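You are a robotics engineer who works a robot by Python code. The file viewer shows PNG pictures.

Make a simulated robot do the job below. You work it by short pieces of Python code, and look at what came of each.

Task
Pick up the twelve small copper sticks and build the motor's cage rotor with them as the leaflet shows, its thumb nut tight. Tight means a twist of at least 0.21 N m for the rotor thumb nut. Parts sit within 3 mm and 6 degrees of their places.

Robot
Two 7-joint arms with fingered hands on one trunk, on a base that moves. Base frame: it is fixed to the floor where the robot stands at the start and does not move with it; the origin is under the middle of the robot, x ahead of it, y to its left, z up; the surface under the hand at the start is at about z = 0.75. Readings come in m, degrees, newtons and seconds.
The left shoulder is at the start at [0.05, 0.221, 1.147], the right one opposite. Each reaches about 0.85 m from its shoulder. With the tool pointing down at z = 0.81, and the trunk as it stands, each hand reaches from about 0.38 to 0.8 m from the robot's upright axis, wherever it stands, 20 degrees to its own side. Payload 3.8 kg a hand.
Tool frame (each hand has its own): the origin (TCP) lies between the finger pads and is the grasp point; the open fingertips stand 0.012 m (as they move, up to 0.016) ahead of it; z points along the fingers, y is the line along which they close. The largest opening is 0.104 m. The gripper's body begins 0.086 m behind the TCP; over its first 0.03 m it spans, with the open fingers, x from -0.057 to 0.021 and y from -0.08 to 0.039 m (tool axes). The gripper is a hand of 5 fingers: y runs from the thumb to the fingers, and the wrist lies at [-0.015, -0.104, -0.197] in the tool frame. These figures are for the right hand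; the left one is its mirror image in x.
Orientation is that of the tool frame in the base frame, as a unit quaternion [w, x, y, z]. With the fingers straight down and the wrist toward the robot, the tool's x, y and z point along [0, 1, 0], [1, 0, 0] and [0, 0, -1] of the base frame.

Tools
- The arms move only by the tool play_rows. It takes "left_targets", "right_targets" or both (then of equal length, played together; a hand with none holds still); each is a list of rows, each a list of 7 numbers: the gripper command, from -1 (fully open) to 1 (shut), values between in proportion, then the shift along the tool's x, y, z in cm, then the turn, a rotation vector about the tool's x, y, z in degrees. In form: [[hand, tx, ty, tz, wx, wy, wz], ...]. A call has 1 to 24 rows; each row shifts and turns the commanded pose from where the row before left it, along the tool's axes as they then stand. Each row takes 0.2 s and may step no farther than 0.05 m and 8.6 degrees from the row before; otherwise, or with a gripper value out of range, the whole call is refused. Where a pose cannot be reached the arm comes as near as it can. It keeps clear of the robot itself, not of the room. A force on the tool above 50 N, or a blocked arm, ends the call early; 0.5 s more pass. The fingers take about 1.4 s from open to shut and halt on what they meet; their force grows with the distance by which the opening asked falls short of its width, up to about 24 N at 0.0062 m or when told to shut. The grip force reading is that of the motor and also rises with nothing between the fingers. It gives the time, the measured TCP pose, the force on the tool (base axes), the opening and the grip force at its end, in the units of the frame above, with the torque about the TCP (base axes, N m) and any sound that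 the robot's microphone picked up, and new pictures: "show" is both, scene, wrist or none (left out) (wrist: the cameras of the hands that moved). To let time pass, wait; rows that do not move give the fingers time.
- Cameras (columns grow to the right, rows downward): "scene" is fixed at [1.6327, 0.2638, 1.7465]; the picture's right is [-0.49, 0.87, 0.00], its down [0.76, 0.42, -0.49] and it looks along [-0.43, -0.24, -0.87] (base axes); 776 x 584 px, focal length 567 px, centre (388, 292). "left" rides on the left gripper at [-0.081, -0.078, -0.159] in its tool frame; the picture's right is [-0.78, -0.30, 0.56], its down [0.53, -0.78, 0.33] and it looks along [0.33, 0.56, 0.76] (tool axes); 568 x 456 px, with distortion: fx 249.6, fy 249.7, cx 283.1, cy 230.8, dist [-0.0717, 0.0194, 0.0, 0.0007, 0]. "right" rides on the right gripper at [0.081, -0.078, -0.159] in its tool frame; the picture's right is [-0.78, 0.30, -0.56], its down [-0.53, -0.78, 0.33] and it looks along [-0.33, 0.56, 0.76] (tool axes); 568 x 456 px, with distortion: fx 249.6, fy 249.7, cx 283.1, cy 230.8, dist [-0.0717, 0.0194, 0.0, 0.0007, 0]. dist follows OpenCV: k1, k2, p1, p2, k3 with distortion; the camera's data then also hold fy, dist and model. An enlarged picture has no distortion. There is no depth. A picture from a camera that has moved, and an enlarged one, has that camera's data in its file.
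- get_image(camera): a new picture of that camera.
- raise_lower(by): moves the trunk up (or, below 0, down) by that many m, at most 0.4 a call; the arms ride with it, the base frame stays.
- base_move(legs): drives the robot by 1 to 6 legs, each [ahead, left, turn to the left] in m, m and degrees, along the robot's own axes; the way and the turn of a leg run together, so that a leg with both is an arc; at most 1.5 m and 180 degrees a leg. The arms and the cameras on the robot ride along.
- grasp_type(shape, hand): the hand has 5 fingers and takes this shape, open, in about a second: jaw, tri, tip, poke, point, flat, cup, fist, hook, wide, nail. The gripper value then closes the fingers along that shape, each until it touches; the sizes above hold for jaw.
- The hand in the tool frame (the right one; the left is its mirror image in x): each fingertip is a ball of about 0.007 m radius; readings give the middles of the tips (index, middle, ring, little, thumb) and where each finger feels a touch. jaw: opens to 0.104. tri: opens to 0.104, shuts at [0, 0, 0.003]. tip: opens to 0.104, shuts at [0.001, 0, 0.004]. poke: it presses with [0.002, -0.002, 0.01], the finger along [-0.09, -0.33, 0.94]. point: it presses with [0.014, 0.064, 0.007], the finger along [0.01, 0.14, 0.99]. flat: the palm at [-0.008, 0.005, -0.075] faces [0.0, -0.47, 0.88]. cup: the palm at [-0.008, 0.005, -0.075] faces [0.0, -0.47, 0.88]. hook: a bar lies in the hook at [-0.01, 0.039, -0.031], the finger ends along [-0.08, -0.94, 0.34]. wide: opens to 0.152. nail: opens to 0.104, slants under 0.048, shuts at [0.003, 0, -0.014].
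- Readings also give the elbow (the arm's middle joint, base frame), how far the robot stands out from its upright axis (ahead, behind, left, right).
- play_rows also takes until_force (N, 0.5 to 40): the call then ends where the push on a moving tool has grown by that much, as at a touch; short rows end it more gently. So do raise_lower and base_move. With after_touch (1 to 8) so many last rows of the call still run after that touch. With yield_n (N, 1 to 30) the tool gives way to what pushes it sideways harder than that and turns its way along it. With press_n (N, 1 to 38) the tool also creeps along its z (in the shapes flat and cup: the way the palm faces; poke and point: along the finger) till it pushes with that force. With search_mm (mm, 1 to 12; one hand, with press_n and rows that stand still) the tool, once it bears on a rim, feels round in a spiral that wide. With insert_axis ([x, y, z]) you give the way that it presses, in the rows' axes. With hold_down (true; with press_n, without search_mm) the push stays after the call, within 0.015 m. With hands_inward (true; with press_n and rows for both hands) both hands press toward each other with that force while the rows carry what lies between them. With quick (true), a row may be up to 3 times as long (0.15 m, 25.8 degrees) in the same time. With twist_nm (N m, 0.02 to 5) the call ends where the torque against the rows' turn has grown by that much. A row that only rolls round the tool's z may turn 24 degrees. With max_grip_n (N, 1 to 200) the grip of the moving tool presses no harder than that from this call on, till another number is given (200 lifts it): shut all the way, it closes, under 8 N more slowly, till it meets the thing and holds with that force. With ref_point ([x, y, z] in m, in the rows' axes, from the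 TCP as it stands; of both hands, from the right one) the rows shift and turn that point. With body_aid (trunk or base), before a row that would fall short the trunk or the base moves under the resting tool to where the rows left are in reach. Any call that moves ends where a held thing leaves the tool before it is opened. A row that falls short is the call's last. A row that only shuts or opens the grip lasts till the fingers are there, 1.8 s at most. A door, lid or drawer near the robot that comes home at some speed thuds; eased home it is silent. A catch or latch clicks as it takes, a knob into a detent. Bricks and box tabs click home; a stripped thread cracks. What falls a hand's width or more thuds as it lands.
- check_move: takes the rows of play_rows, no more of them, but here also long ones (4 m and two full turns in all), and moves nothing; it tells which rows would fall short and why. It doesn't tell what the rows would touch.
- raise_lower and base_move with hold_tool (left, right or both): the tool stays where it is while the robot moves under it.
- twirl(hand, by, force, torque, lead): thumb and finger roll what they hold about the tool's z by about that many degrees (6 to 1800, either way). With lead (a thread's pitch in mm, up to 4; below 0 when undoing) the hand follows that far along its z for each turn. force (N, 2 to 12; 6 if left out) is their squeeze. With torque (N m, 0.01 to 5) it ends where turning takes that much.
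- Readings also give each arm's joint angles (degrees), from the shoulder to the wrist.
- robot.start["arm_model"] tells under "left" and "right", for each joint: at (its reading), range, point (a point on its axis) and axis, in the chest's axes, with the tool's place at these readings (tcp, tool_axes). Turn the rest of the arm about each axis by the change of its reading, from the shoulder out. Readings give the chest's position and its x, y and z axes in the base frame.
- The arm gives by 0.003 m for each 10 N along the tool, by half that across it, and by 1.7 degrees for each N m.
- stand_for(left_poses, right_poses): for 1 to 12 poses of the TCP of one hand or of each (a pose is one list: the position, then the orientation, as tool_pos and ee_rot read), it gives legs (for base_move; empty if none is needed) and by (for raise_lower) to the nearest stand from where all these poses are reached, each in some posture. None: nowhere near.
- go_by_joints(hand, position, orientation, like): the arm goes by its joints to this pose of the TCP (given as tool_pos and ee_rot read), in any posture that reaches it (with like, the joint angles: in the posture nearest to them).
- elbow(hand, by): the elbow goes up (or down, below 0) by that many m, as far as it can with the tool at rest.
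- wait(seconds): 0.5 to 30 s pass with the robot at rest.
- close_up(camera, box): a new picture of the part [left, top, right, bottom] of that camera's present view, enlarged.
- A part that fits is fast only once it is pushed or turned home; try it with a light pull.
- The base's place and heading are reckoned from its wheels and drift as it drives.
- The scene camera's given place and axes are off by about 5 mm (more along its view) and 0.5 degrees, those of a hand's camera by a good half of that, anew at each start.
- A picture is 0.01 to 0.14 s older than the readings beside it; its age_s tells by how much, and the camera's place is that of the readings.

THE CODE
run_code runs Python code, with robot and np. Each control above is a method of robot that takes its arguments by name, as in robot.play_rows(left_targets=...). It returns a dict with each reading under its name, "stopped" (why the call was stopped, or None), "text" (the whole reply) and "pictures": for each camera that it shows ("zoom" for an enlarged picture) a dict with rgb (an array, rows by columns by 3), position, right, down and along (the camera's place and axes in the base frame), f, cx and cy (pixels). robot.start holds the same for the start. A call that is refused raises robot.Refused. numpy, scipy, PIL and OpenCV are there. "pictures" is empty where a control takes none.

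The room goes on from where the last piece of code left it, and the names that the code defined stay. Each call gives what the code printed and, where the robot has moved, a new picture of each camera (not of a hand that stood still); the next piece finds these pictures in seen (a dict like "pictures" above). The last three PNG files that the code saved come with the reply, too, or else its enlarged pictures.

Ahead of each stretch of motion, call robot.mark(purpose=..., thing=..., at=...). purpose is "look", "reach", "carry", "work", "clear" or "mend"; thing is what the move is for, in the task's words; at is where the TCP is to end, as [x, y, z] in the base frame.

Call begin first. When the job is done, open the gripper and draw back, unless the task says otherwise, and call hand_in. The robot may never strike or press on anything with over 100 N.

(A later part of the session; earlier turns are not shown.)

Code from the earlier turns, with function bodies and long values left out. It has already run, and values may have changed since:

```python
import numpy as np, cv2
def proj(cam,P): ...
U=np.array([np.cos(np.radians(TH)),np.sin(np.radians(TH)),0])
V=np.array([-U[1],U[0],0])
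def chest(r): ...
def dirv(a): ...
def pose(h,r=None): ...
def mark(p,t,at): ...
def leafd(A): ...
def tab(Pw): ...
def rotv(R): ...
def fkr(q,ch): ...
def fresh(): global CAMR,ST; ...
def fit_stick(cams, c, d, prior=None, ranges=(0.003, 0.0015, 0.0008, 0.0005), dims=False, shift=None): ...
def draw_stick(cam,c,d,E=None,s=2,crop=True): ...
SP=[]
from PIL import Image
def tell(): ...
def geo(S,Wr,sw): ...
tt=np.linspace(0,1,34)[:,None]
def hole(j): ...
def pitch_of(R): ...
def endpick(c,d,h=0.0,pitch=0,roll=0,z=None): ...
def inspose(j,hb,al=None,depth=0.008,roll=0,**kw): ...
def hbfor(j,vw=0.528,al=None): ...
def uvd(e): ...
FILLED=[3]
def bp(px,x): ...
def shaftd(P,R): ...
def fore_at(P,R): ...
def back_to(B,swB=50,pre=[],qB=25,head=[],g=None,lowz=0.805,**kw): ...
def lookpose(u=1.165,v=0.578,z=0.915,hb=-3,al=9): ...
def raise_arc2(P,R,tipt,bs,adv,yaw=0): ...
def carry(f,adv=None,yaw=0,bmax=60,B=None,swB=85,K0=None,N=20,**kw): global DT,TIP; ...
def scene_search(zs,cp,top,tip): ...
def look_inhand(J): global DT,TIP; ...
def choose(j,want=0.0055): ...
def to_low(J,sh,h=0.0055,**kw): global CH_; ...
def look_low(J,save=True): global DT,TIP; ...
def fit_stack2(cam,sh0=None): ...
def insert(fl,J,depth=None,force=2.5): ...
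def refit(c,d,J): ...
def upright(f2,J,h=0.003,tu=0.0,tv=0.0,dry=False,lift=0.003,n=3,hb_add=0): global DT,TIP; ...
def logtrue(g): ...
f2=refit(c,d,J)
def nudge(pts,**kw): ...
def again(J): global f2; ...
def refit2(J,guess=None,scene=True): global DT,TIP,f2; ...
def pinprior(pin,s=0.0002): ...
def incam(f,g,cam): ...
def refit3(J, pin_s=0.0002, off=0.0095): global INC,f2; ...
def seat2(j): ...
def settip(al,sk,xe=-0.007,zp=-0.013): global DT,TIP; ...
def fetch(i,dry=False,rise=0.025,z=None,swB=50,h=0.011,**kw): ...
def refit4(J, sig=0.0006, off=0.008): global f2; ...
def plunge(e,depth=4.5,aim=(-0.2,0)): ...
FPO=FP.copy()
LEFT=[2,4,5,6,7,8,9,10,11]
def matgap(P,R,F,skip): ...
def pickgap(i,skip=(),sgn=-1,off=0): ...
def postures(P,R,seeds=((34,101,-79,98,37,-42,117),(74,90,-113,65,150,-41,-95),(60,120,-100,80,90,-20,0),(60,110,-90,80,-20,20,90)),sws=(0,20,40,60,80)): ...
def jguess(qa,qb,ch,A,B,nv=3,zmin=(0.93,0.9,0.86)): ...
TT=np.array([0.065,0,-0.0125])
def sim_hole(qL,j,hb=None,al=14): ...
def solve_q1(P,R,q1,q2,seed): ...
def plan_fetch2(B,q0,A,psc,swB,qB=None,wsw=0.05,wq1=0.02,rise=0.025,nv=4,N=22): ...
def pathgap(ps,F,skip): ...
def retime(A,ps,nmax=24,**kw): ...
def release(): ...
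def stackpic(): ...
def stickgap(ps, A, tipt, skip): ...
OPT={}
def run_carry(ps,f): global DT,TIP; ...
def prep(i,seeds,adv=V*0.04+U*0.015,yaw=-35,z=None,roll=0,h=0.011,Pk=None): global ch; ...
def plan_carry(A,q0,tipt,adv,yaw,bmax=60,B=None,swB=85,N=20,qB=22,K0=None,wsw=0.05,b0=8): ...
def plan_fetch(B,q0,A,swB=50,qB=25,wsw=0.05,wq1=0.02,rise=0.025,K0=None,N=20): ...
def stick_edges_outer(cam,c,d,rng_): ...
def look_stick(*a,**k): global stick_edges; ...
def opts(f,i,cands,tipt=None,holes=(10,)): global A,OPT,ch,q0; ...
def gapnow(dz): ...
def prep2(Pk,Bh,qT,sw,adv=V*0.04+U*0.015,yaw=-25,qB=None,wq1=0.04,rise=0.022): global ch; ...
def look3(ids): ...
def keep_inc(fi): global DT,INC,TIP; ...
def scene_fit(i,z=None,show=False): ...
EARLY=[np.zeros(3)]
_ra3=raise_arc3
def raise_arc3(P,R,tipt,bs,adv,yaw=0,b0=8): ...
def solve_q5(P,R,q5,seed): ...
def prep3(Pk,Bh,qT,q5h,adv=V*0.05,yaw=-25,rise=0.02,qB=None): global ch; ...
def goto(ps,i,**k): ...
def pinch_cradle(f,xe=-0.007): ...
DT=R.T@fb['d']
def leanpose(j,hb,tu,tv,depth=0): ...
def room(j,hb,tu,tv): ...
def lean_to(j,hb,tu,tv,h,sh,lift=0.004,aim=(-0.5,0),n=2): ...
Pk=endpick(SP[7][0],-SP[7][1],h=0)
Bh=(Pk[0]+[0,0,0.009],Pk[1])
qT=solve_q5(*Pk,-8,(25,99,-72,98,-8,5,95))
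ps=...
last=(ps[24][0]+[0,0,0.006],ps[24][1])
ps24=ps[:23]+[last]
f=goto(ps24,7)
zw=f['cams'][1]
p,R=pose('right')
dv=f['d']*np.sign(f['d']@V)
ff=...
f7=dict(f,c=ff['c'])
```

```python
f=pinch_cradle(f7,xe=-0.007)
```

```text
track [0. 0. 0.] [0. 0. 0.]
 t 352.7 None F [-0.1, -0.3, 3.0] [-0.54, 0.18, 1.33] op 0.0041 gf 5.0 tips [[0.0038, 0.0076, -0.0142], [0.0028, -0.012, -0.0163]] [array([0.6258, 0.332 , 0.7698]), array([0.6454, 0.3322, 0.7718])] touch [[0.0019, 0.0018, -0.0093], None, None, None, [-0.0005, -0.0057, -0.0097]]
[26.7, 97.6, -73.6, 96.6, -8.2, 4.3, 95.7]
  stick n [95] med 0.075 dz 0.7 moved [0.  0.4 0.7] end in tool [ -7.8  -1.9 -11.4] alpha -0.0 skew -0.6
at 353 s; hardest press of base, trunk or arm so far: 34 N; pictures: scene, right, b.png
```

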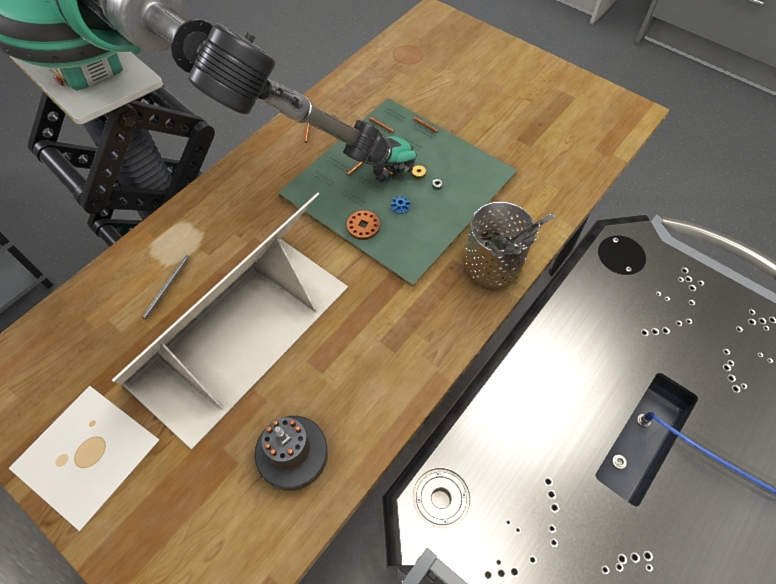

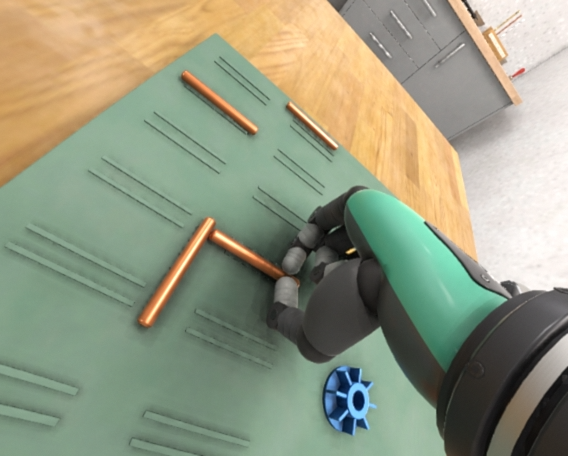

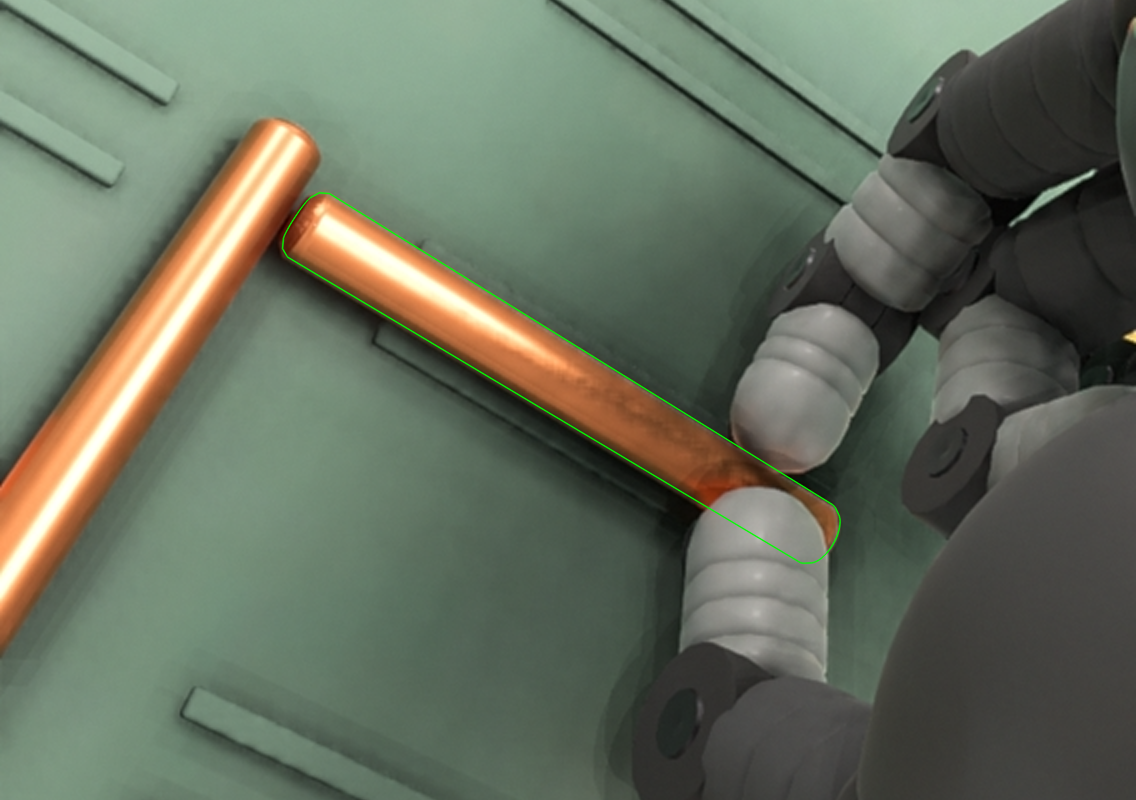

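```python
def choose(j,want=0.0055):
    best=None;h0=round(hbfor(j,al=14));S=fkr(np.array(ST['right_joint angles']),chest(ST))[2][1]
    for hb in h0+np.arange(-6,11,2):
        for al in np.arange(3,8,1.0)+round(np.degrees(np.arctan2(DT[2],DT[0]))):
            for ro in (-4,-2,0,2,4,6):
                P,R=inspose(j,hb,al,0,ro);d=np.degrees(np.array([(R@DT)@U,(R@DT)@V]));dp=want
                while dp>-0.003 and shaftd(P-[0,0,dp],R)<0.001: dp-=0.0005
                Wr=P-[0,0,dp+0.0025]+R@np.array([-0.015,-0.104,-0.197]);E=geo(S,Wr,95)
                if E is None: continue
                fc=leafd(tab(E+tt*(Wr-E))).min();r=np.linalg.norm(Wr-S)
                c=(max(0.038-fc,0)/0.003)**2+(max(r-0.596,0)/0.005)**2+((d[0]+5.5)/1.0)**2+(d[1]/2.0)**2+((want-dp)/0.002)**2+((hb-h0)/15)**2
                if best is None or c<best[0]: best=(c,hb,al,ro,dp,fc,r,*d)
    print('  j%d hb %d al %d roll %d depth %.1f fore %.3f reach %.3f tilt %.1f %.1f'%(j,best[1],best[2],best[3],best[4]*1000,*best[5:]));return best[1:5]
opts(f,7,((-25,V*0.06+U*0.015,20),),holes=(7,))
if len(OPT[0][0])<=25 and OPT[0][1]['sw']>65:
    run_carry(OPT[0][0][:24],f);tell();LEFT.remove(7);print(ST['right_joint angles']);J=7;fi=look_inhand(J);keep_inc(fi)
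    for j in (7,10): to_low(j,fi['g']['sh'],h=0.005,dry=True)
```

```text
carry q[  3 111 -90  75  58 -59  67] sw  93 err0.000 marg 14(j6) dq 14 fore0.026 leaf0.030 cup0.095 arb0.069 low0.762 24 cost 9.1 qA [ 16  87 -56 117   0 -88  60]
     ({10: 0.9}, {})
    j7 q[   3   89 -106   43   92  -51   54] sw 109 err0.000 marg 37(j2) dq  6 fore0.012 leaf0.039 cup0.200 arb-0.008 low0.843
q[  3 111 -90  75  58 -59  67] sw  93 err0.000 marg 14(j6) dq 14 fore0.026 leaf0.030 cup0.095 arb0.069 low0.762 24
  track [ 2.4216  1.427  -1.3411] [-0.2923  0.2231  0.0462]
 t 357.9 None F [0.1, 0.1, -0.5] None op 0.0015 gf 5.0 tips [[0.0034, 0.0059, -0.0128], [0.003, -0.0111, -0.0148]] [array([1.1608, 0.5881, 0.9756]), array([1.158 , 0.5713, 0.9764])] touch [[-0.0002, 0.0018, -0.0086], None, None, None, [-0.0006, -0.0051, -0.0079]]
[5.2, 110.4, -91.4, 74.5, 57.4, -59.0, 66.2]
  inhand [123, 91] med 0.048 sc 0.45 tip [58.7  0.8 16.6] top [ -6.5  -3.7 -13.6] a 24.9 sk 3.6 stack [1.  2.8 4.1] [57, 55, 24] 0.020 op 0.0015
   shifted [124, 92] 0.023 minus two-view: tip [-0.11 -0.01 -0.08] top [-0.03  0.   -0.06] [0.02 0.26 0.07]
   wrist-only [124] 0.012 minus two-view: tip [ 0.03  0.04 -0.07] top [-0.27 -0.09 -0.16] [0. 0. 0.]
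   top [ -6.4  -3.7 -13.6] a 24.8 sk 3.6 rv [ 0.14 -0.06 -0.4 ]
  j7 hb -13 al 30 roll -4 depth 5.5 fore 0.069 reach 0.565 tilt -5.1 1.1
  shaft gap fingers 0.0122 stick 0.0142
q[  15  105 -119   64   82  -29   66] sw 109 err0.000 marg 28(j3) dq  6 fore0.046 leaf0.037 cup0.195 arb0.006 low0.904 11
NOT RUN
  j10 hb -7 al 30 roll -4 depth 5.5 fore 0.074 reach 0.587 tilt -5.2 0.6
  shaft gap fingers 0.0141 stick 0.0144
q[  16   99 -126   53   90  -21   60] sw 116 err0.000 marg 21(j3) dq  8 fore0.047 leaf0.038 cup0.195 arb0.010 low0.904 11
NOT RUN
at 358 s; hardest press of base, trunk or arm so far: 34 N; pictures: scene, right, b.png
```

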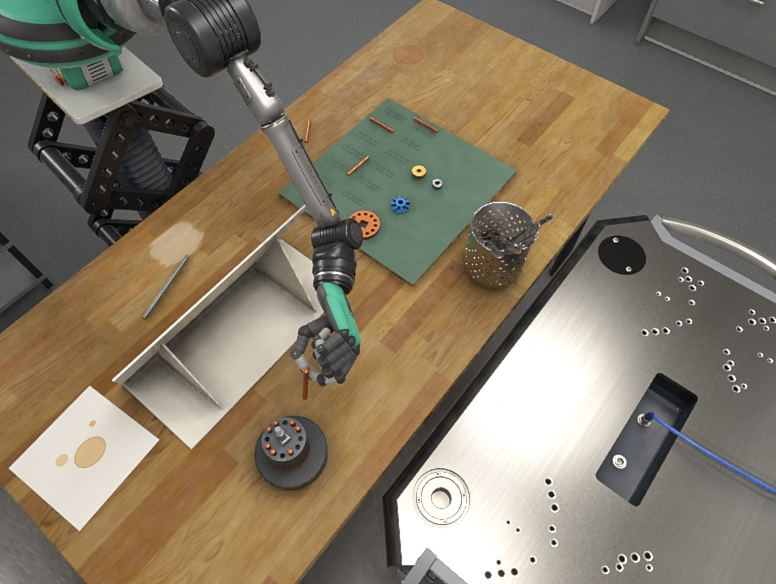

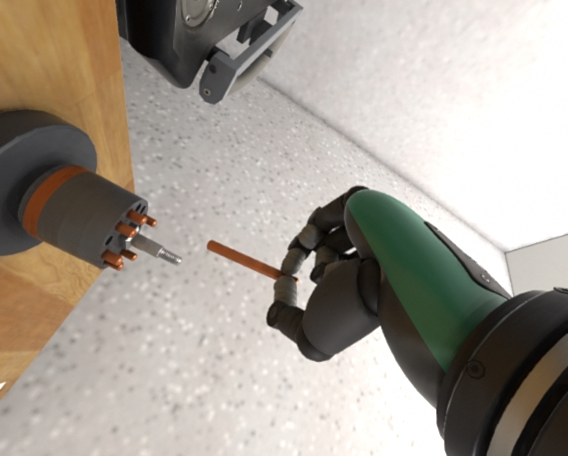

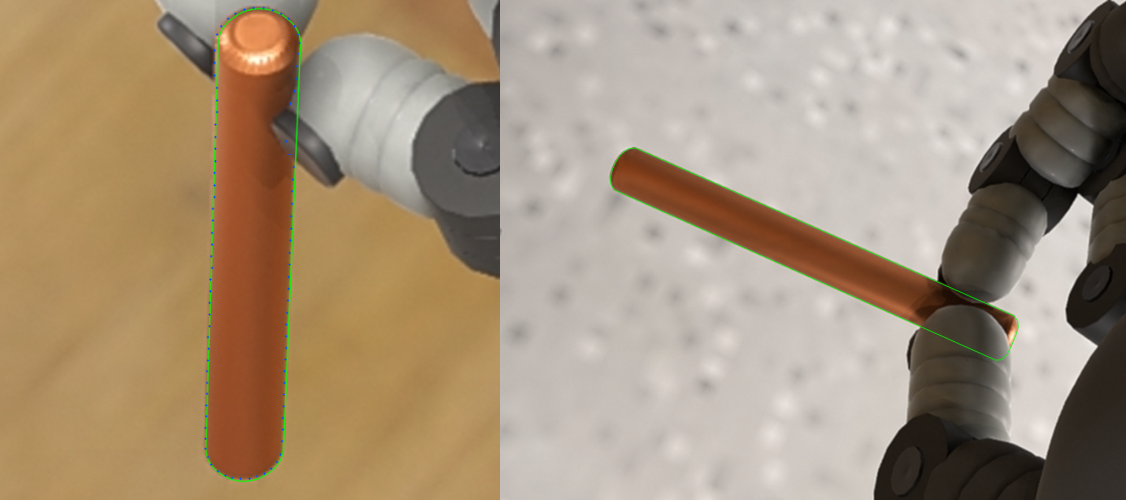

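```python
J=7;to_low(J,fi['g']['sh'],h=0.005);tell();print(ST['right_joint angles']);refit4(J);print(gapnow((0,5,7,8,9,10)))
```

```text
j7 hb -13 al 30 roll -4 depth 5.5 fore 0.069 reach 0.565 tilt -5.1 1.1
  shaft gap fingers 0.0122 stick 0.0142
q[  15  105 -119   64   82  -29   66] sw 109 err0.000 marg 28(j3) dq  6 fore0.046 leaf0.037 cup0.195 arb0.006 low0.904 11
  track [ 0.2437  0.8423 -1.1751] [-0.4105 -0.022  -0.1461]
 t 360.6 None F [0.2, -0.2, -0.8] None op 0.0014 gf 5.0 tips [[0.0043, 0.0062, -0.0145], [0.003, -0.0111, -0.0148]] [array([1.2553, 0.5632, 0.9144]), array([1.2523, 0.5463, 0.9167])] touch [[-0.0006, 0.0021, -0.0079], None, None, None, [0.0003, -0.0063, -0.0074]]
[15.0, 104.6, -118.4, 63.4, 82.3, -29.4, 65.6]
  carried [-0.86 -1.26  4.41] | wrist [117] 0.021 [-0.75 -1.94  4.29] | both [116, 29] 0.023 [ 1.45 -1.45  4.16] | tilt [-4.8  0.7] top moved [-0.01  0.05 -0.09] [ 0.22  0.1  -0.1 ] [48, 58, 27]
  true-cmd [2.16 2.25 1.92] sh [1.91 1.41 3.1 ]
[np.float64(10.5), np.float64(7.3), np.float64(6.3), np.float64(5.8), np.float64(5.4), np.float64(5.1)]
at 361 s; hardest press of base, trunk or arm so far: 34 N; pictures: scene, right, b.png
```

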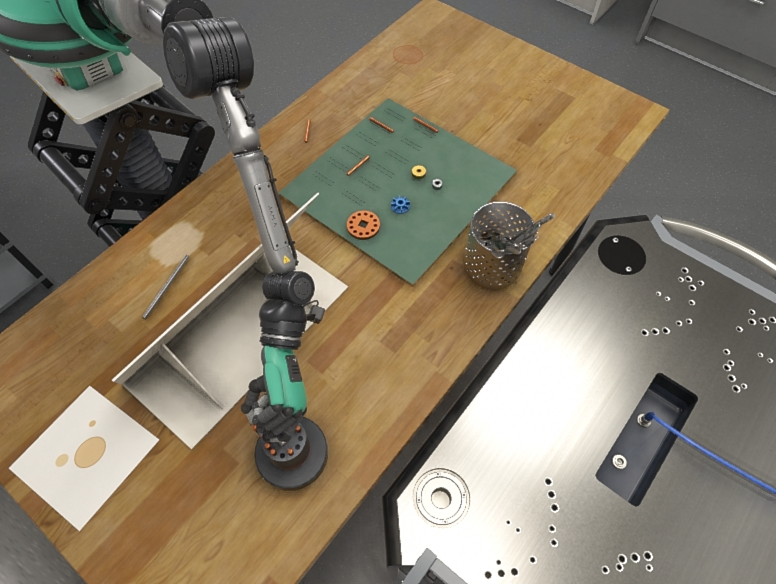

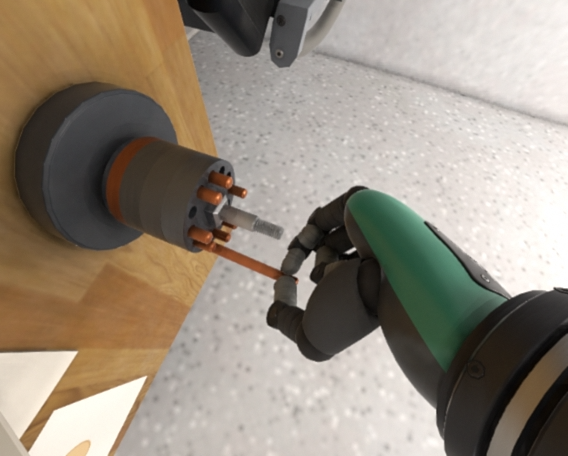

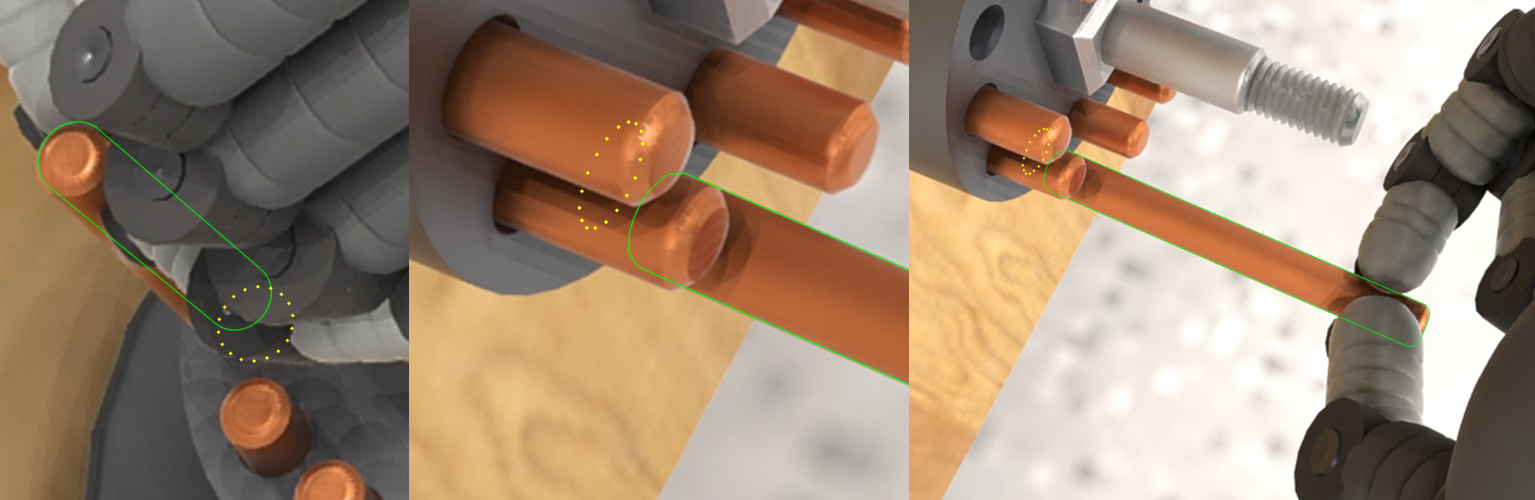

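```python
def showboth(J):
    zw,zs,zt=f2['cams'];fb=fit_stick([zw,zs],f2['c'],f2['d'],ranges=(0.0025,0.0015,0.001,0.0006,0.0004))
    fs=fit_stick([zw,zs],fb['c'],fb['d'],ranges=(0.0006,0.0004),shift=1)
    for x in (fb,fs): print(x['n'],'%.3f'%x['med'],uvd(x['c']+x['d']*0.036-hole(J)).round(2),'tilt',uvd(x['d']/1000*57.3).round(1)[:2],uvd(x['sh']).round(2))
    im=draw_stick(zs,fb['c'],fb['d'],None,s=5)
    for qq in fb['E'][1]['E']: cv2.circle(im,(int((qq[0]+.5)*5),int((qq[1]+.5)*5)),3,(0,0,255),-1)
    for qq in proj(zs,hole(J)+np.array([dirv(a_) for a_ in range(0,360,20)])*0.00435): cv2.circle(im,(int((qq[0]+.5)*5),int((qq[1]+.5)*5)),3,(255,255,0),-1)
    q=proj(zs,hole(J)+[0,0,0.033])[0];x0,y0=int(q[0]*5-400),int(q[1]*5-400);Image.fromarray(im[y0:y0+800,x0:x0+800]).save('b.png');return fb
fb=showboth(7)
```

```text
[116, 29] 0.023 [ 1.45 -1.45  4.16] tilt [-3.2  1. ] [0. 0. 0.]
[116, 29] 0.019 [ 1.14 -1.51  4.19] tilt [-3.2  1. ] [-0.32 -0.32  0.14]
at 361 s; hardest press of base, trunk or arm so far: 34 N; pictures: b.png
```

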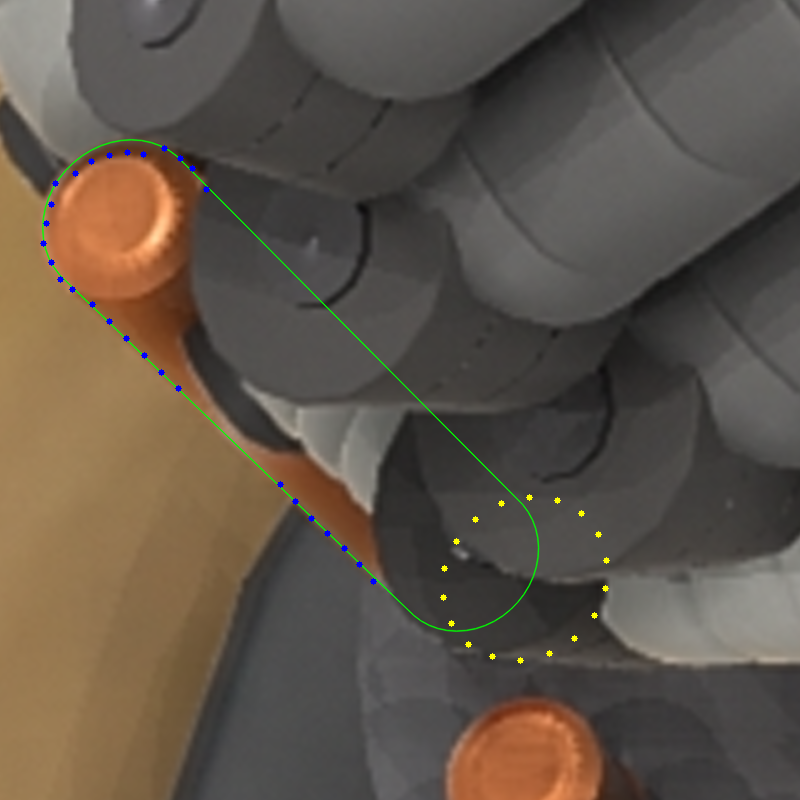

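```python
INC=incam(fb,f2['g'],f2['cams'][0]);mark('carry','copper stick to its hole',pose('right')[0]+(-U*1.8+V*1.45-[0,0,2])/1000)
nudge([(-1.2,1.0,-0.9),(-1.8,1.5,-1.9)]);refit4(J);
```

```text
track [ 0.4103  1.1641 -2.0473] [-0.2852 -0.058  -0.0435]
 t 361.2 None F [0.3, -0.7, -0.4] None op 0.0014 gf 5.2 tips [[0.0043, 0.0062, -0.0145], [0.003, -0.0111, -0.0148]] [array([1.2536, 0.565 , 0.9117]), array([1.2507, 0.548 , 0.9139])] touch [[0.0004, 0.0025, -0.0084], None, None, None, [0.0002, -0.0063, -0.0073]]
  carried [0.13 0.02 2.18] | wrist [108] 0.015 [0.14 0.02 2.2 ] | both [108, 30] 0.018 [0.1  0.   2.18] | tilt [-3.2  1. ] top moved [-0.    0.    0.02] [-0.02  0.02 -0.01] [47, 57, 24]
  true-cmd [2.62 2.38 1.97] sh [2.21 1.22 4.02]
at 361 s; hardest press of base, trunk or arm so far: 34 N; pictures: scene, b.png
```

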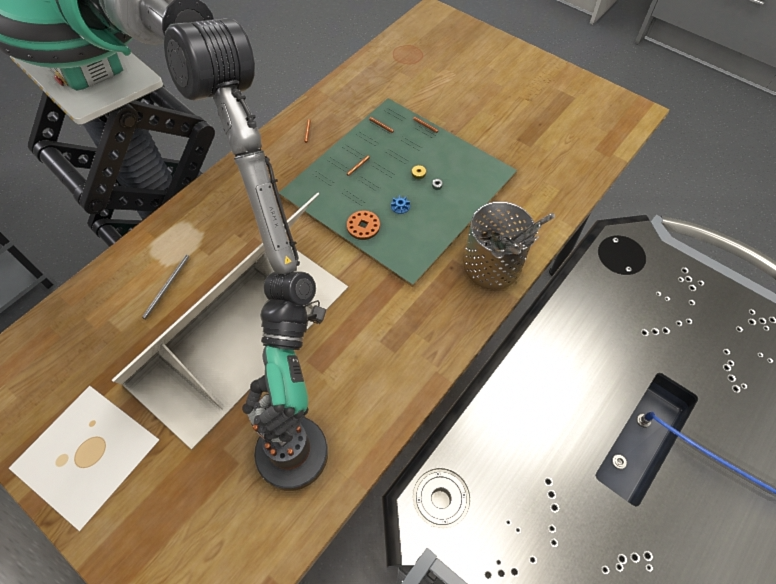

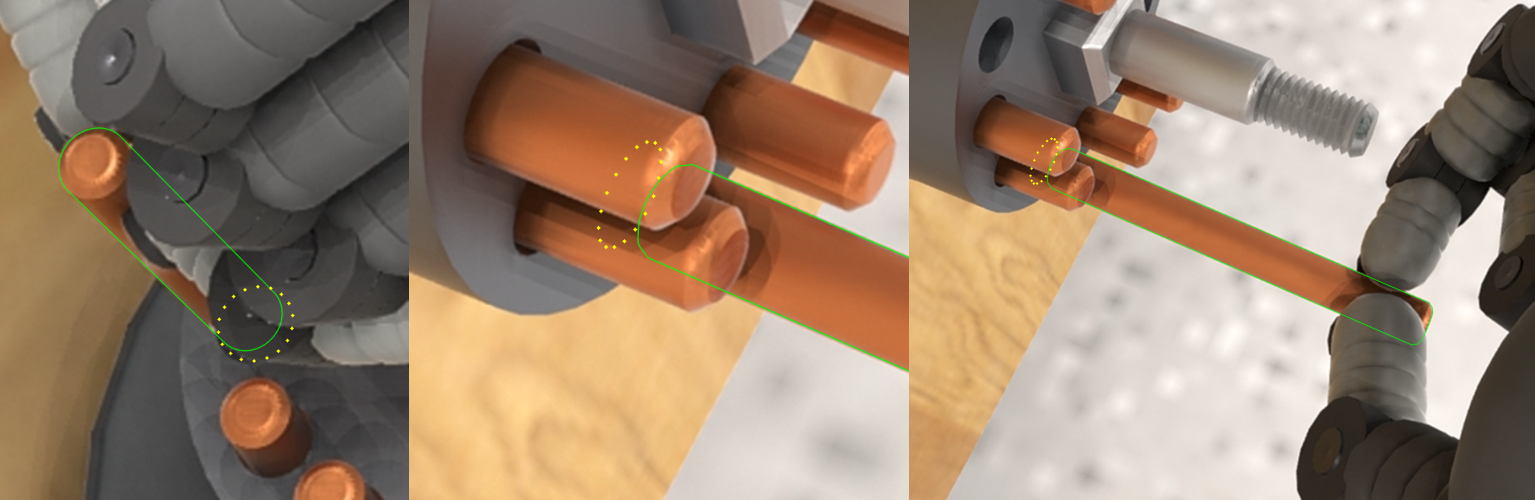

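```python
mark('work','copper stick into its hole',pose('right')[0]-[0,0,0.0067])
nudge([(-0.4,0,-1.5),(-0.45,0,-4.2),(-0.55,0,-6.7)]);refit4(J);
```

```text
track [ 1.3732  2.2778 -1.7616] [-0.298  -0.0254 -0.0246]
 t 362.2 None F [1.1, -0.7, 0.0] None op 0.0014 gf 5.3 tips [[0.0043, 0.0062, -0.0145], [0.003, -0.0111, -0.0148]] [array([1.254 , 0.5661, 0.9052]), array([1.2511, 0.5492, 0.9075])] touch [[-0.0006, 0.0018, -0.0075], None, None, None, [0.0003, -0.006, -0.0081]]
  carried [-0.19  0.5  -4.87] | wrist [93] 0.016 [-0.16  0.43 -4.84] | both [93, 32] 0.020 [-0.15  0.42 -4.85] | tilt [-3.2  0.9] top moved [-0.    0.02  0.03] [-0.07  0.02  0.02] [44, 50, 26]
  true-cmd [2.87 2.9  1.59] sh [1.5  0.63 3.35]
at 362 s; hardest press of base, trunk or arm so far: 34 N; pictures: scene, right, b.png
```

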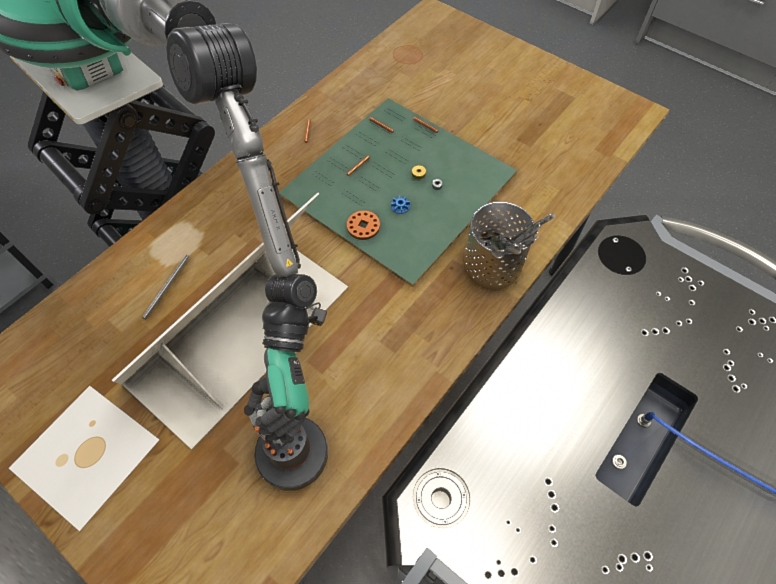

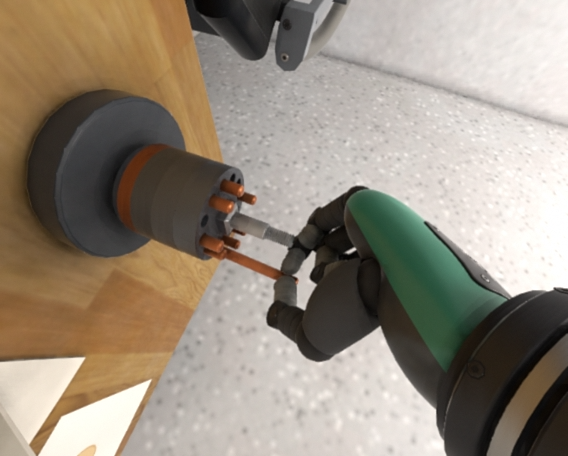

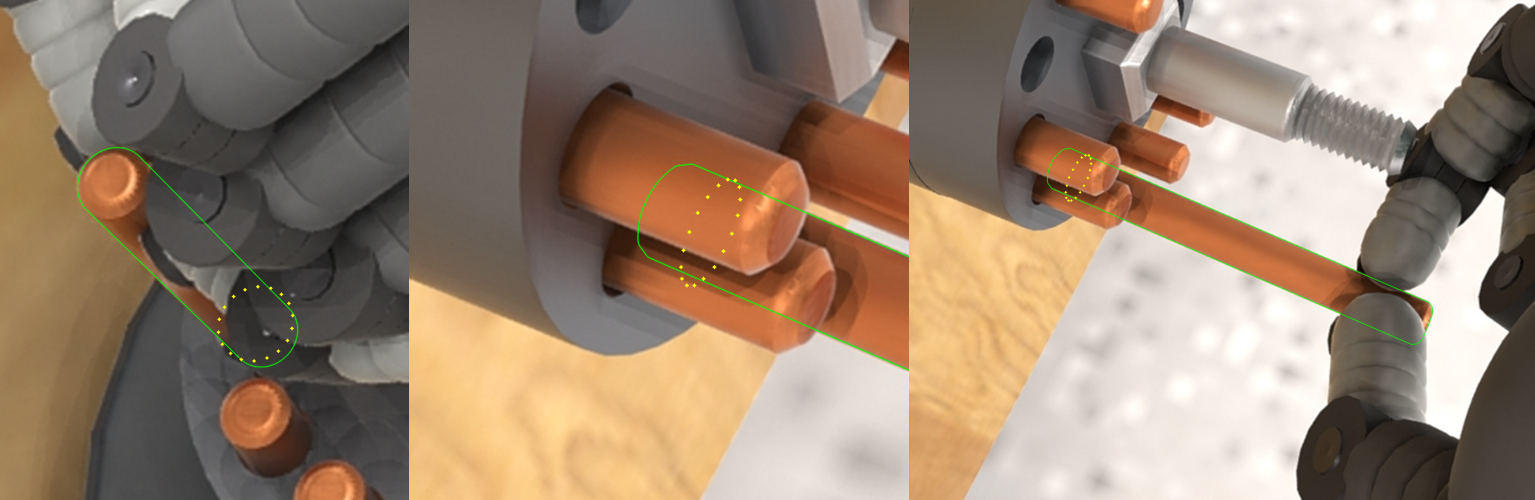

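```python
FILLED.append(7);g=release();tell();scene_fit(10);EARLY[0]=np.zeros(3);ch=chest(ST)
Pk=endpick(SP[10][0],-SP[10][1],h=0);Bh=(Pk[0]+[0,0,0.009],Pk[1]);postures(*Pk,sws=(20,40,60))
q0=np.array(ST['right_joint angles']);A=pose('right');ps,s=plan_fetch(Bh,q0,A,50,qB=25,rise=0.02);print(pathgap(ps,FPO,[]))
psc,sc=plan_carry(Pk,s['q'],TT,V*0.05+U*0.03,0,b0=20);print(sim_hole(sc['q'],10));g=seat2(None)
```

```text
track [ 1.3826  2.2254 -1.6286] [-0.3049 -0.0354 -0.0104]
 t 363.7 None F [-0.2, -0.2, 0.1] [0.14, 0.02, 0.14] op 0.0154 gf 0.1 tips [[0.0033, 0.0149, -0.0123], [0.0025, -0.0165, -0.015]] [array([1.258 , 0.5741, 0.9046]), array([1.2501, 0.5439, 0.9085])] touch None
10 [100] 0.083 [0.66   0.2637] -4.2 moved [ 0.  0. -0.]
   sw 20 [  2  87 -44 122  30 -81 141] marg 22 fore 0.127 leaf 0.171 cup 0.277 arb 0.515 low 0.762
   sw 39 [-54 106   4 122  38 -71 155] marg 12 fore 0.182 leaf 0.171 cup 0.277 arb 0.515 low 0.762
   sw 59 [-54 125  -4 122  43 -61 169] marg 3 fore 0.248 leaf 0.171 cup 0.277 arb 0.515 low 0.762
  fetch q[ 21  89 -63 123  31 -80 142] sw  22 err0.000 marg 18(j4) dq  7 fore0.048 leaf0.031 cup0.128 arb0.004 low0.771 21 cost 10.0
{10: 7.6}
  carry q[  85  123 -120   76   19  -80   41] sw  35 err0.000 marg  1(j6) dq 25 fore0.011 leaf0.035 cup0.034 arb0.069 low0.763 27 cost 33.4 qA [  45   64  -65   85   41 -128   80]
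j10 q[ 116  119 -146   42   20  -64   39] sw  32 err0.000 marg  1(j3) dq 12 fore-0.007 leaf0.039 cup0.201 arb-0.006 low0.844
at 364 s; hardest press of base, trunk or arm so far: 34 N; pictures: scene, right, b.png
```

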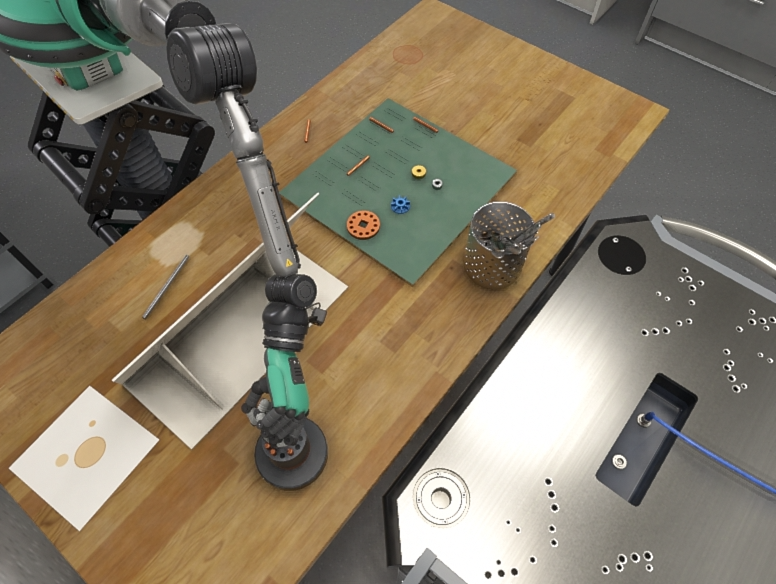

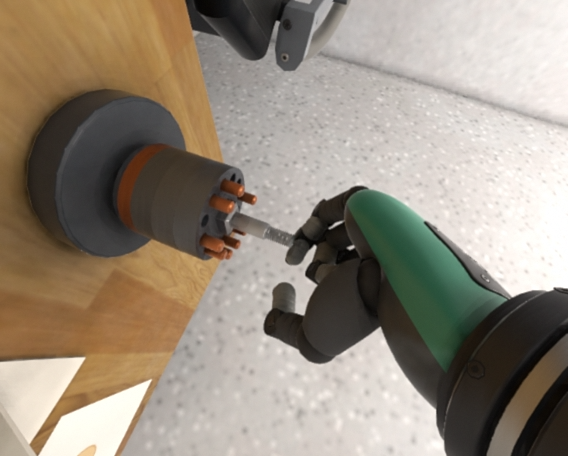

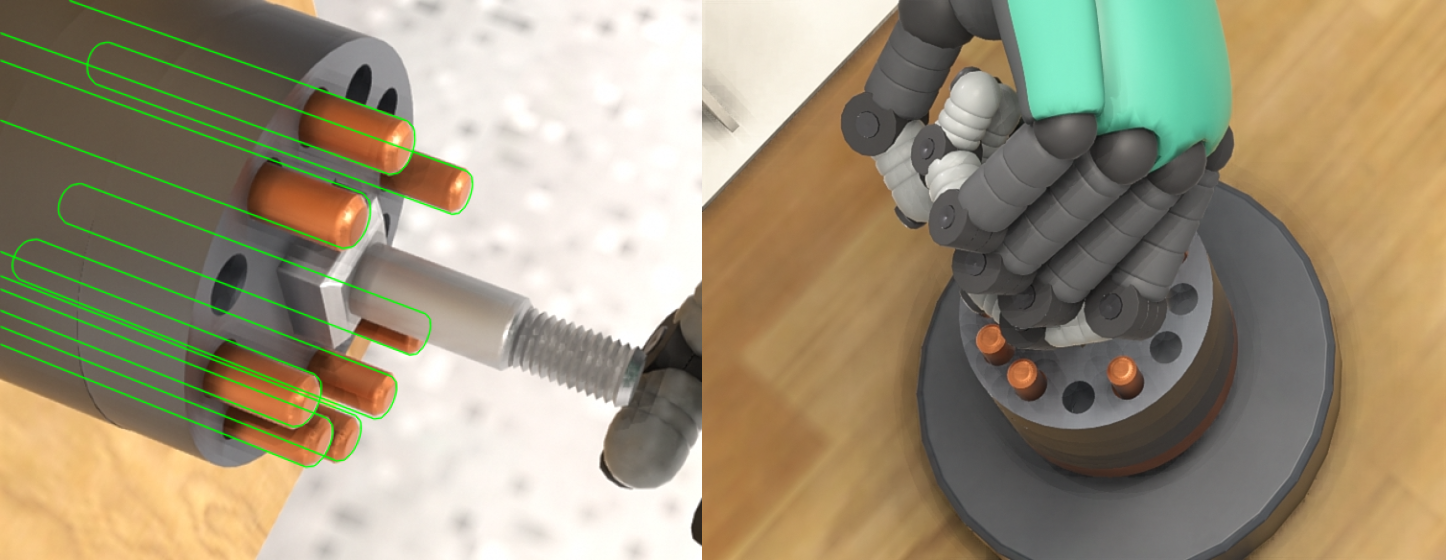

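```python
FP_={}
for qB in (25,-15):
    FP_[qB]=ps,s=plan_fetch(Bh,q0,A,40,qB=qB,wq1=0.05,wsw=0.05,rise=0.02)
    for yaw,adv,b0 in ((35,V*0.05+U*0.03,8),(20,V*0.09+U*0.06,8)):
        psc,sc=plan_carry(Pk,s['q'],TT,adv,yaw,b0=b0);print('   ',stickgap(psc,Pk,TT,[10]))
```

```text
fetch q[ 22  89 -63 123  31 -80 142] sw  22 err0.000 marg 18(j4) dq  7 fore0.048 leaf0.030 cup0.129 arb0.004 low0.771 21 cost 9.8
  carry q[  24  112 -101   76   50  -65   63] sw  81 err0.000 marg  1(j6) dq 10 fore0.025 leaf0.030 cup0.068 arb0.069 low0.763 24 cost 10.9 qA [  38   74  -69  107   21 -113   67]
    ({'fan': 18.6}, {})
  carry q[  34  112 -105   76   46  -67   60] sw  75 err0.000 marg  1(j6) dq 10 fore0.022 leaf0.029 cup0.071 arb0.069 low0.763 24 cost 10.4 qA [  38   76  -67   99   31 -114   71]
    ({'fan': 15.3}, {})
  fetch q[  9  89 -50 123  31 -81 142] sw  21 err0.000 marg 17(j2) dq  7 fore0.049 leaf0.031 cup0.140 arb0.004 low0.771 20 cost 10.5
  carry q[ 19 111 -98  76  52 -63  64] sw  83 err0.000 marg  1(j6) dq 10 fore0.026 leaf0.029 cup0.062 arb0.069 low0.763 25 cost 11.1 qA [  30   73  -59  107   18 -114   65]
    ({'fan': 18.0}, {})
  carry q[  34  112 -105   76   46  -67   60] sw  75 err0.000 marg  1(j6) dq 16 fore0.025 leaf0.030 cup0.075 arb0.069 low0.763 24 cost 11.1 qA [  29   75  -57   99   28 -115   69]
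    ({'fan': 15.5}, {})
at 364 s; hardest press of base, trunk or arm so far: 34 N; pictures: none, as the robot has not moved
```

```python
ps,s=FP_[25]
for yaw,adv,b0,bm in ((45,V*0.09+U*0.06,4,60),(40,V*0.10+U*0.09,4,54),(32,V*0.12+U*0.10,4,52)):
    psc,sc=plan_carry(Pk,s['q'],TT,adv,yaw,b0=b0,bmax=bm);print('   ',stickgap(psc,Pk,TT,[10]),np.round(sc['Q'][:16,5]).astype(int),[round(pitch_of(R_)) for P_,R_ in psc[:16]])
```

```text
carry q[ 20 111 -99  76  52 -64  64] sw  83 err0.000 marg  9(j6) dq 10 fore0.025 leaf0.030 cup0.108 arb0.069 low0.763 24 cost 7.4 qA [  31   85  -69  112   16 -100   67]
    ({}, {}) [ -82  -86  -91  -95  -99 -103 -105 -105 -104 -101 -102 -105 -106 -104 -100  -94] [2, 8, 15, 21, 28, 34, 40, 47, 53, 59, 65, 72, 77, 80, 80, 78]
  carry q[ 20 111 -99  76  52 -64  64] sw  83 err0.000 marg  9(j6) dq 10 fore0.026 leaf0.029 cup0.113 arb0.069 low0.763 24 cost 9.6 qA [  31   83  -67  112   24 -104   74]
    ({}, {}) [ -82  -86  -91  -95  -99 -103 -106 -106 -105 -105 -106 -106 -105 -103  -98  -92] [2, 7, 14, 21, 27, 33, 39, 46, 52, 59, 66, 73, 78, 81, 80, 78]
  carry q[ 20 111 -99  76  52 -64  64] sw  83 err0.000 marg  7(j6) dq  9 fore0.027 leaf0.029 cup0.107 arb0.069 low0.763 24 cost 10.8 qA [  33   81  -65  108   30 -107   78]
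    ({}, {}) [ -82  -86  -91  -96 -101 -106 -108 -108 -107 -107 -106 -105 -103 -101  -97  -91] [2, 7, 14, 21, 28, 34, 40, 46, 52, 59, 65, 71, 76, 80, 81, 79]
at 364 s; hardest press of base, trunk or arm so far: 34 N; pictures: none, as the robot has not moved
```

```python
f=goto(ps,10)
```

```text
q[ 22  89 -63 123  31 -80 142] sw  22 err0.000 marg 18(j4) dq  7 fore0.048 leaf0.030 cup0.129 arb0.004 low0.771 21
  track [-1.45    1.93    0.1298] [-0.2303 -0.0611  0.0474]
 t 368.4 None F [-0.6, 0.4, 0.1] None op 0.0154 gf 0.0 tips [[0.0033, 0.0149, -0.0123], [0.0025, -0.0165, -0.015]] [array([0.6841, 0.2774, 0.7786]), array([0.6826, 0.2461, 0.7813])] touch None
[21.7, 88.6, -63.1, 123.0, 31.2, -80.7, 141.7] [1.0713, -0.7727, 1.2014]
  stick n [125] med 0.163 dz 1.6 moved [-0.5  3.3  1.6] end in tool [-9.   2.9 -1.6] alpha 0.0 skew -0.4
at 368 s; hardest press of base, trunk or arm so far: 34 N; pictures: scene, right, b.png
```

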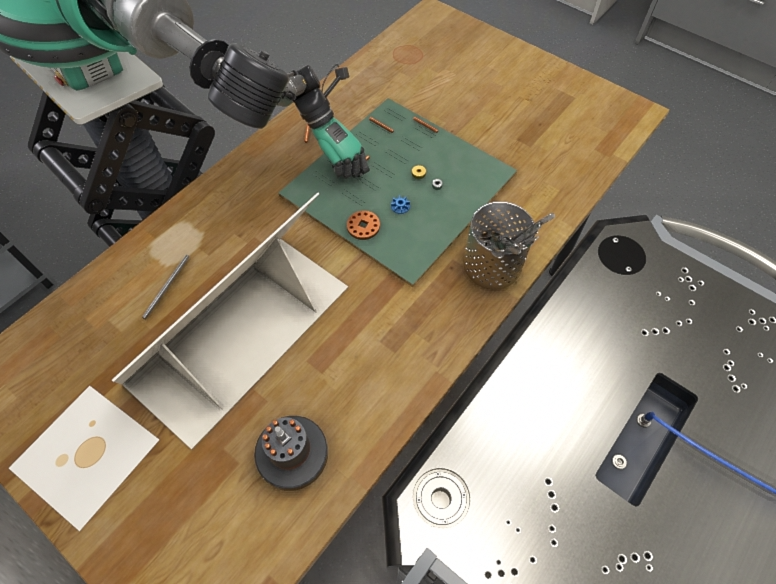

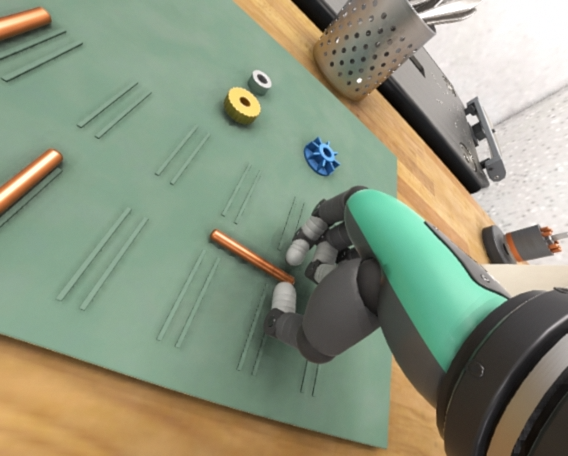

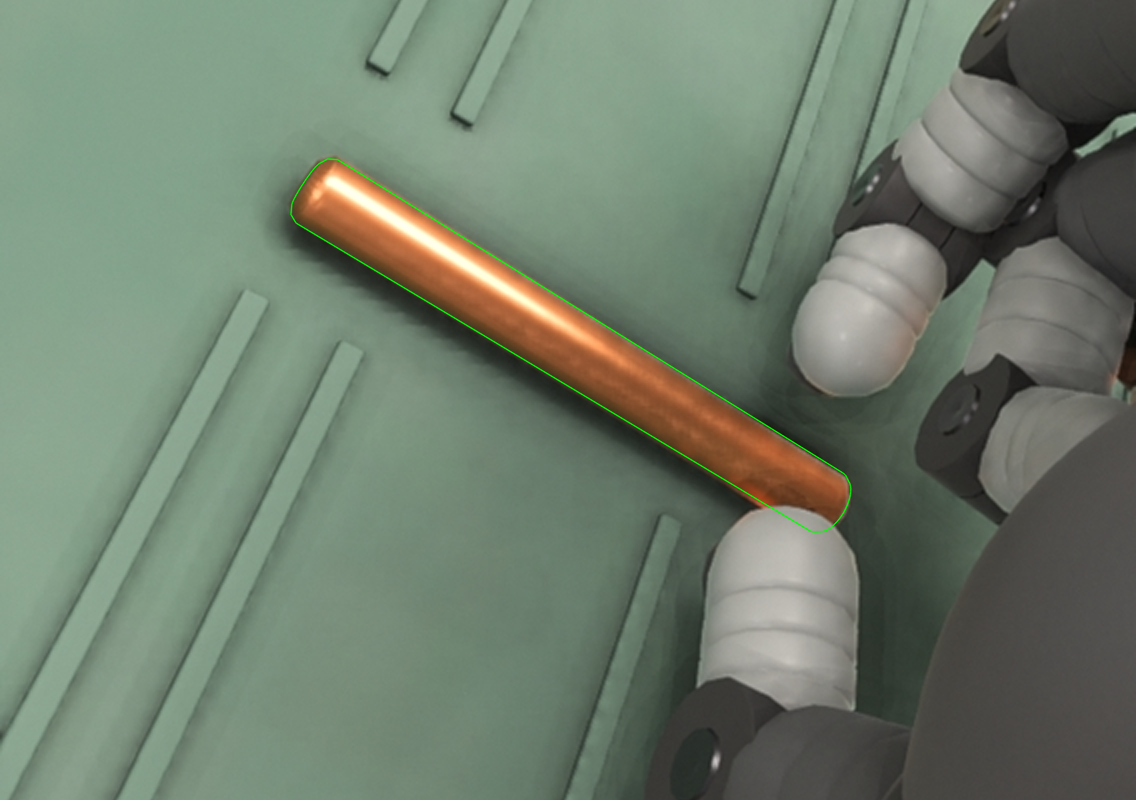

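```python
f=pinch_cradle(f,xe=-0.007)
def raise_arc3(P,R,tipt,bs,adv,yaw=0,b0=8):
    out=[]
    for b,(P_,R_) in zip(bs,_ra3(P,R,tipt,bs,np.zeros(3),yaw,b0)):
        w=(max(0,b-30)/30)**2;out.append((P_+EARLY[0]*min(b/25,1)+adv*w**ADVP[0]+[0,0,ADVP[1]*w],R_))
    return out
ADVP=[1.4,0.012]
opts(f,10,((45,V*0.09+U*0.06,4),(45,V*0.07+U*0.05,4)),holes=(10,))
```

```text
track [0. 0. 0.] [0. 0. 0.]
 t 372.3 None F [0.6, 0.2, 4.5] [0.11, 0.11, 1.44] op 0.0034 gf 5.1 tips [[0.0041, 0.0073, -0.0142], [0.0011, -0.0118, -0.0164]] [array([0.6834, 0.2727, 0.7685]), array([0.6851, 0.2534, 0.7707])] touch [[0.0029, 0.001, -0.0102], None, None, None, [0.0006, -0.0057, -0.0115]]
[21.0, 87.9, -63.6, 121.4, 30.1, -79.4, 142.0]
  stick n [109] med 0.127 dz 0.4 moved [-2.  -1.7  0.4] end in tool [ -6.6  -2.2 -12.4] alpha 0.1 skew 0.4
  carry q[ 21 111 -99  75  51 -64  64] sw  83 err0.000 marg  9(j6) dq 10 fore0.025 leaf0.030 cup0.106 arb0.069 low0.761 24 cost 7.5 qA [  32   86  -68  113   16 -100   65]
     ({}, {})
    j10 q[  18   88 -125   41   88  -43   57] sw 114 err0.000 marg 22(j3) dq 10 fore0.011 leaf0.039 cup0.201 arb-0.006 low0.844
  carry q[  22  111 -100   75   51  -64   63] sw  82 err0.000 marg  8(j6) dq 10 fore0.025 leaf0.029 cup0.114 arb0.069 low0.761 24 cost 7.9 qA [  34   83  -68  114   16 -103   65]
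     ({}, {})
    j10 q[  19   88 -126   41   88  -43   57] sw 114 err0.000 marg 21(j3) dq 10 fore0.011 leaf0.039 cup0.201 arb-0.006 low0.844
at 372 s; hardest press of base, trunk or arm so far: 34 N; pictures: scene, right, b.png
```

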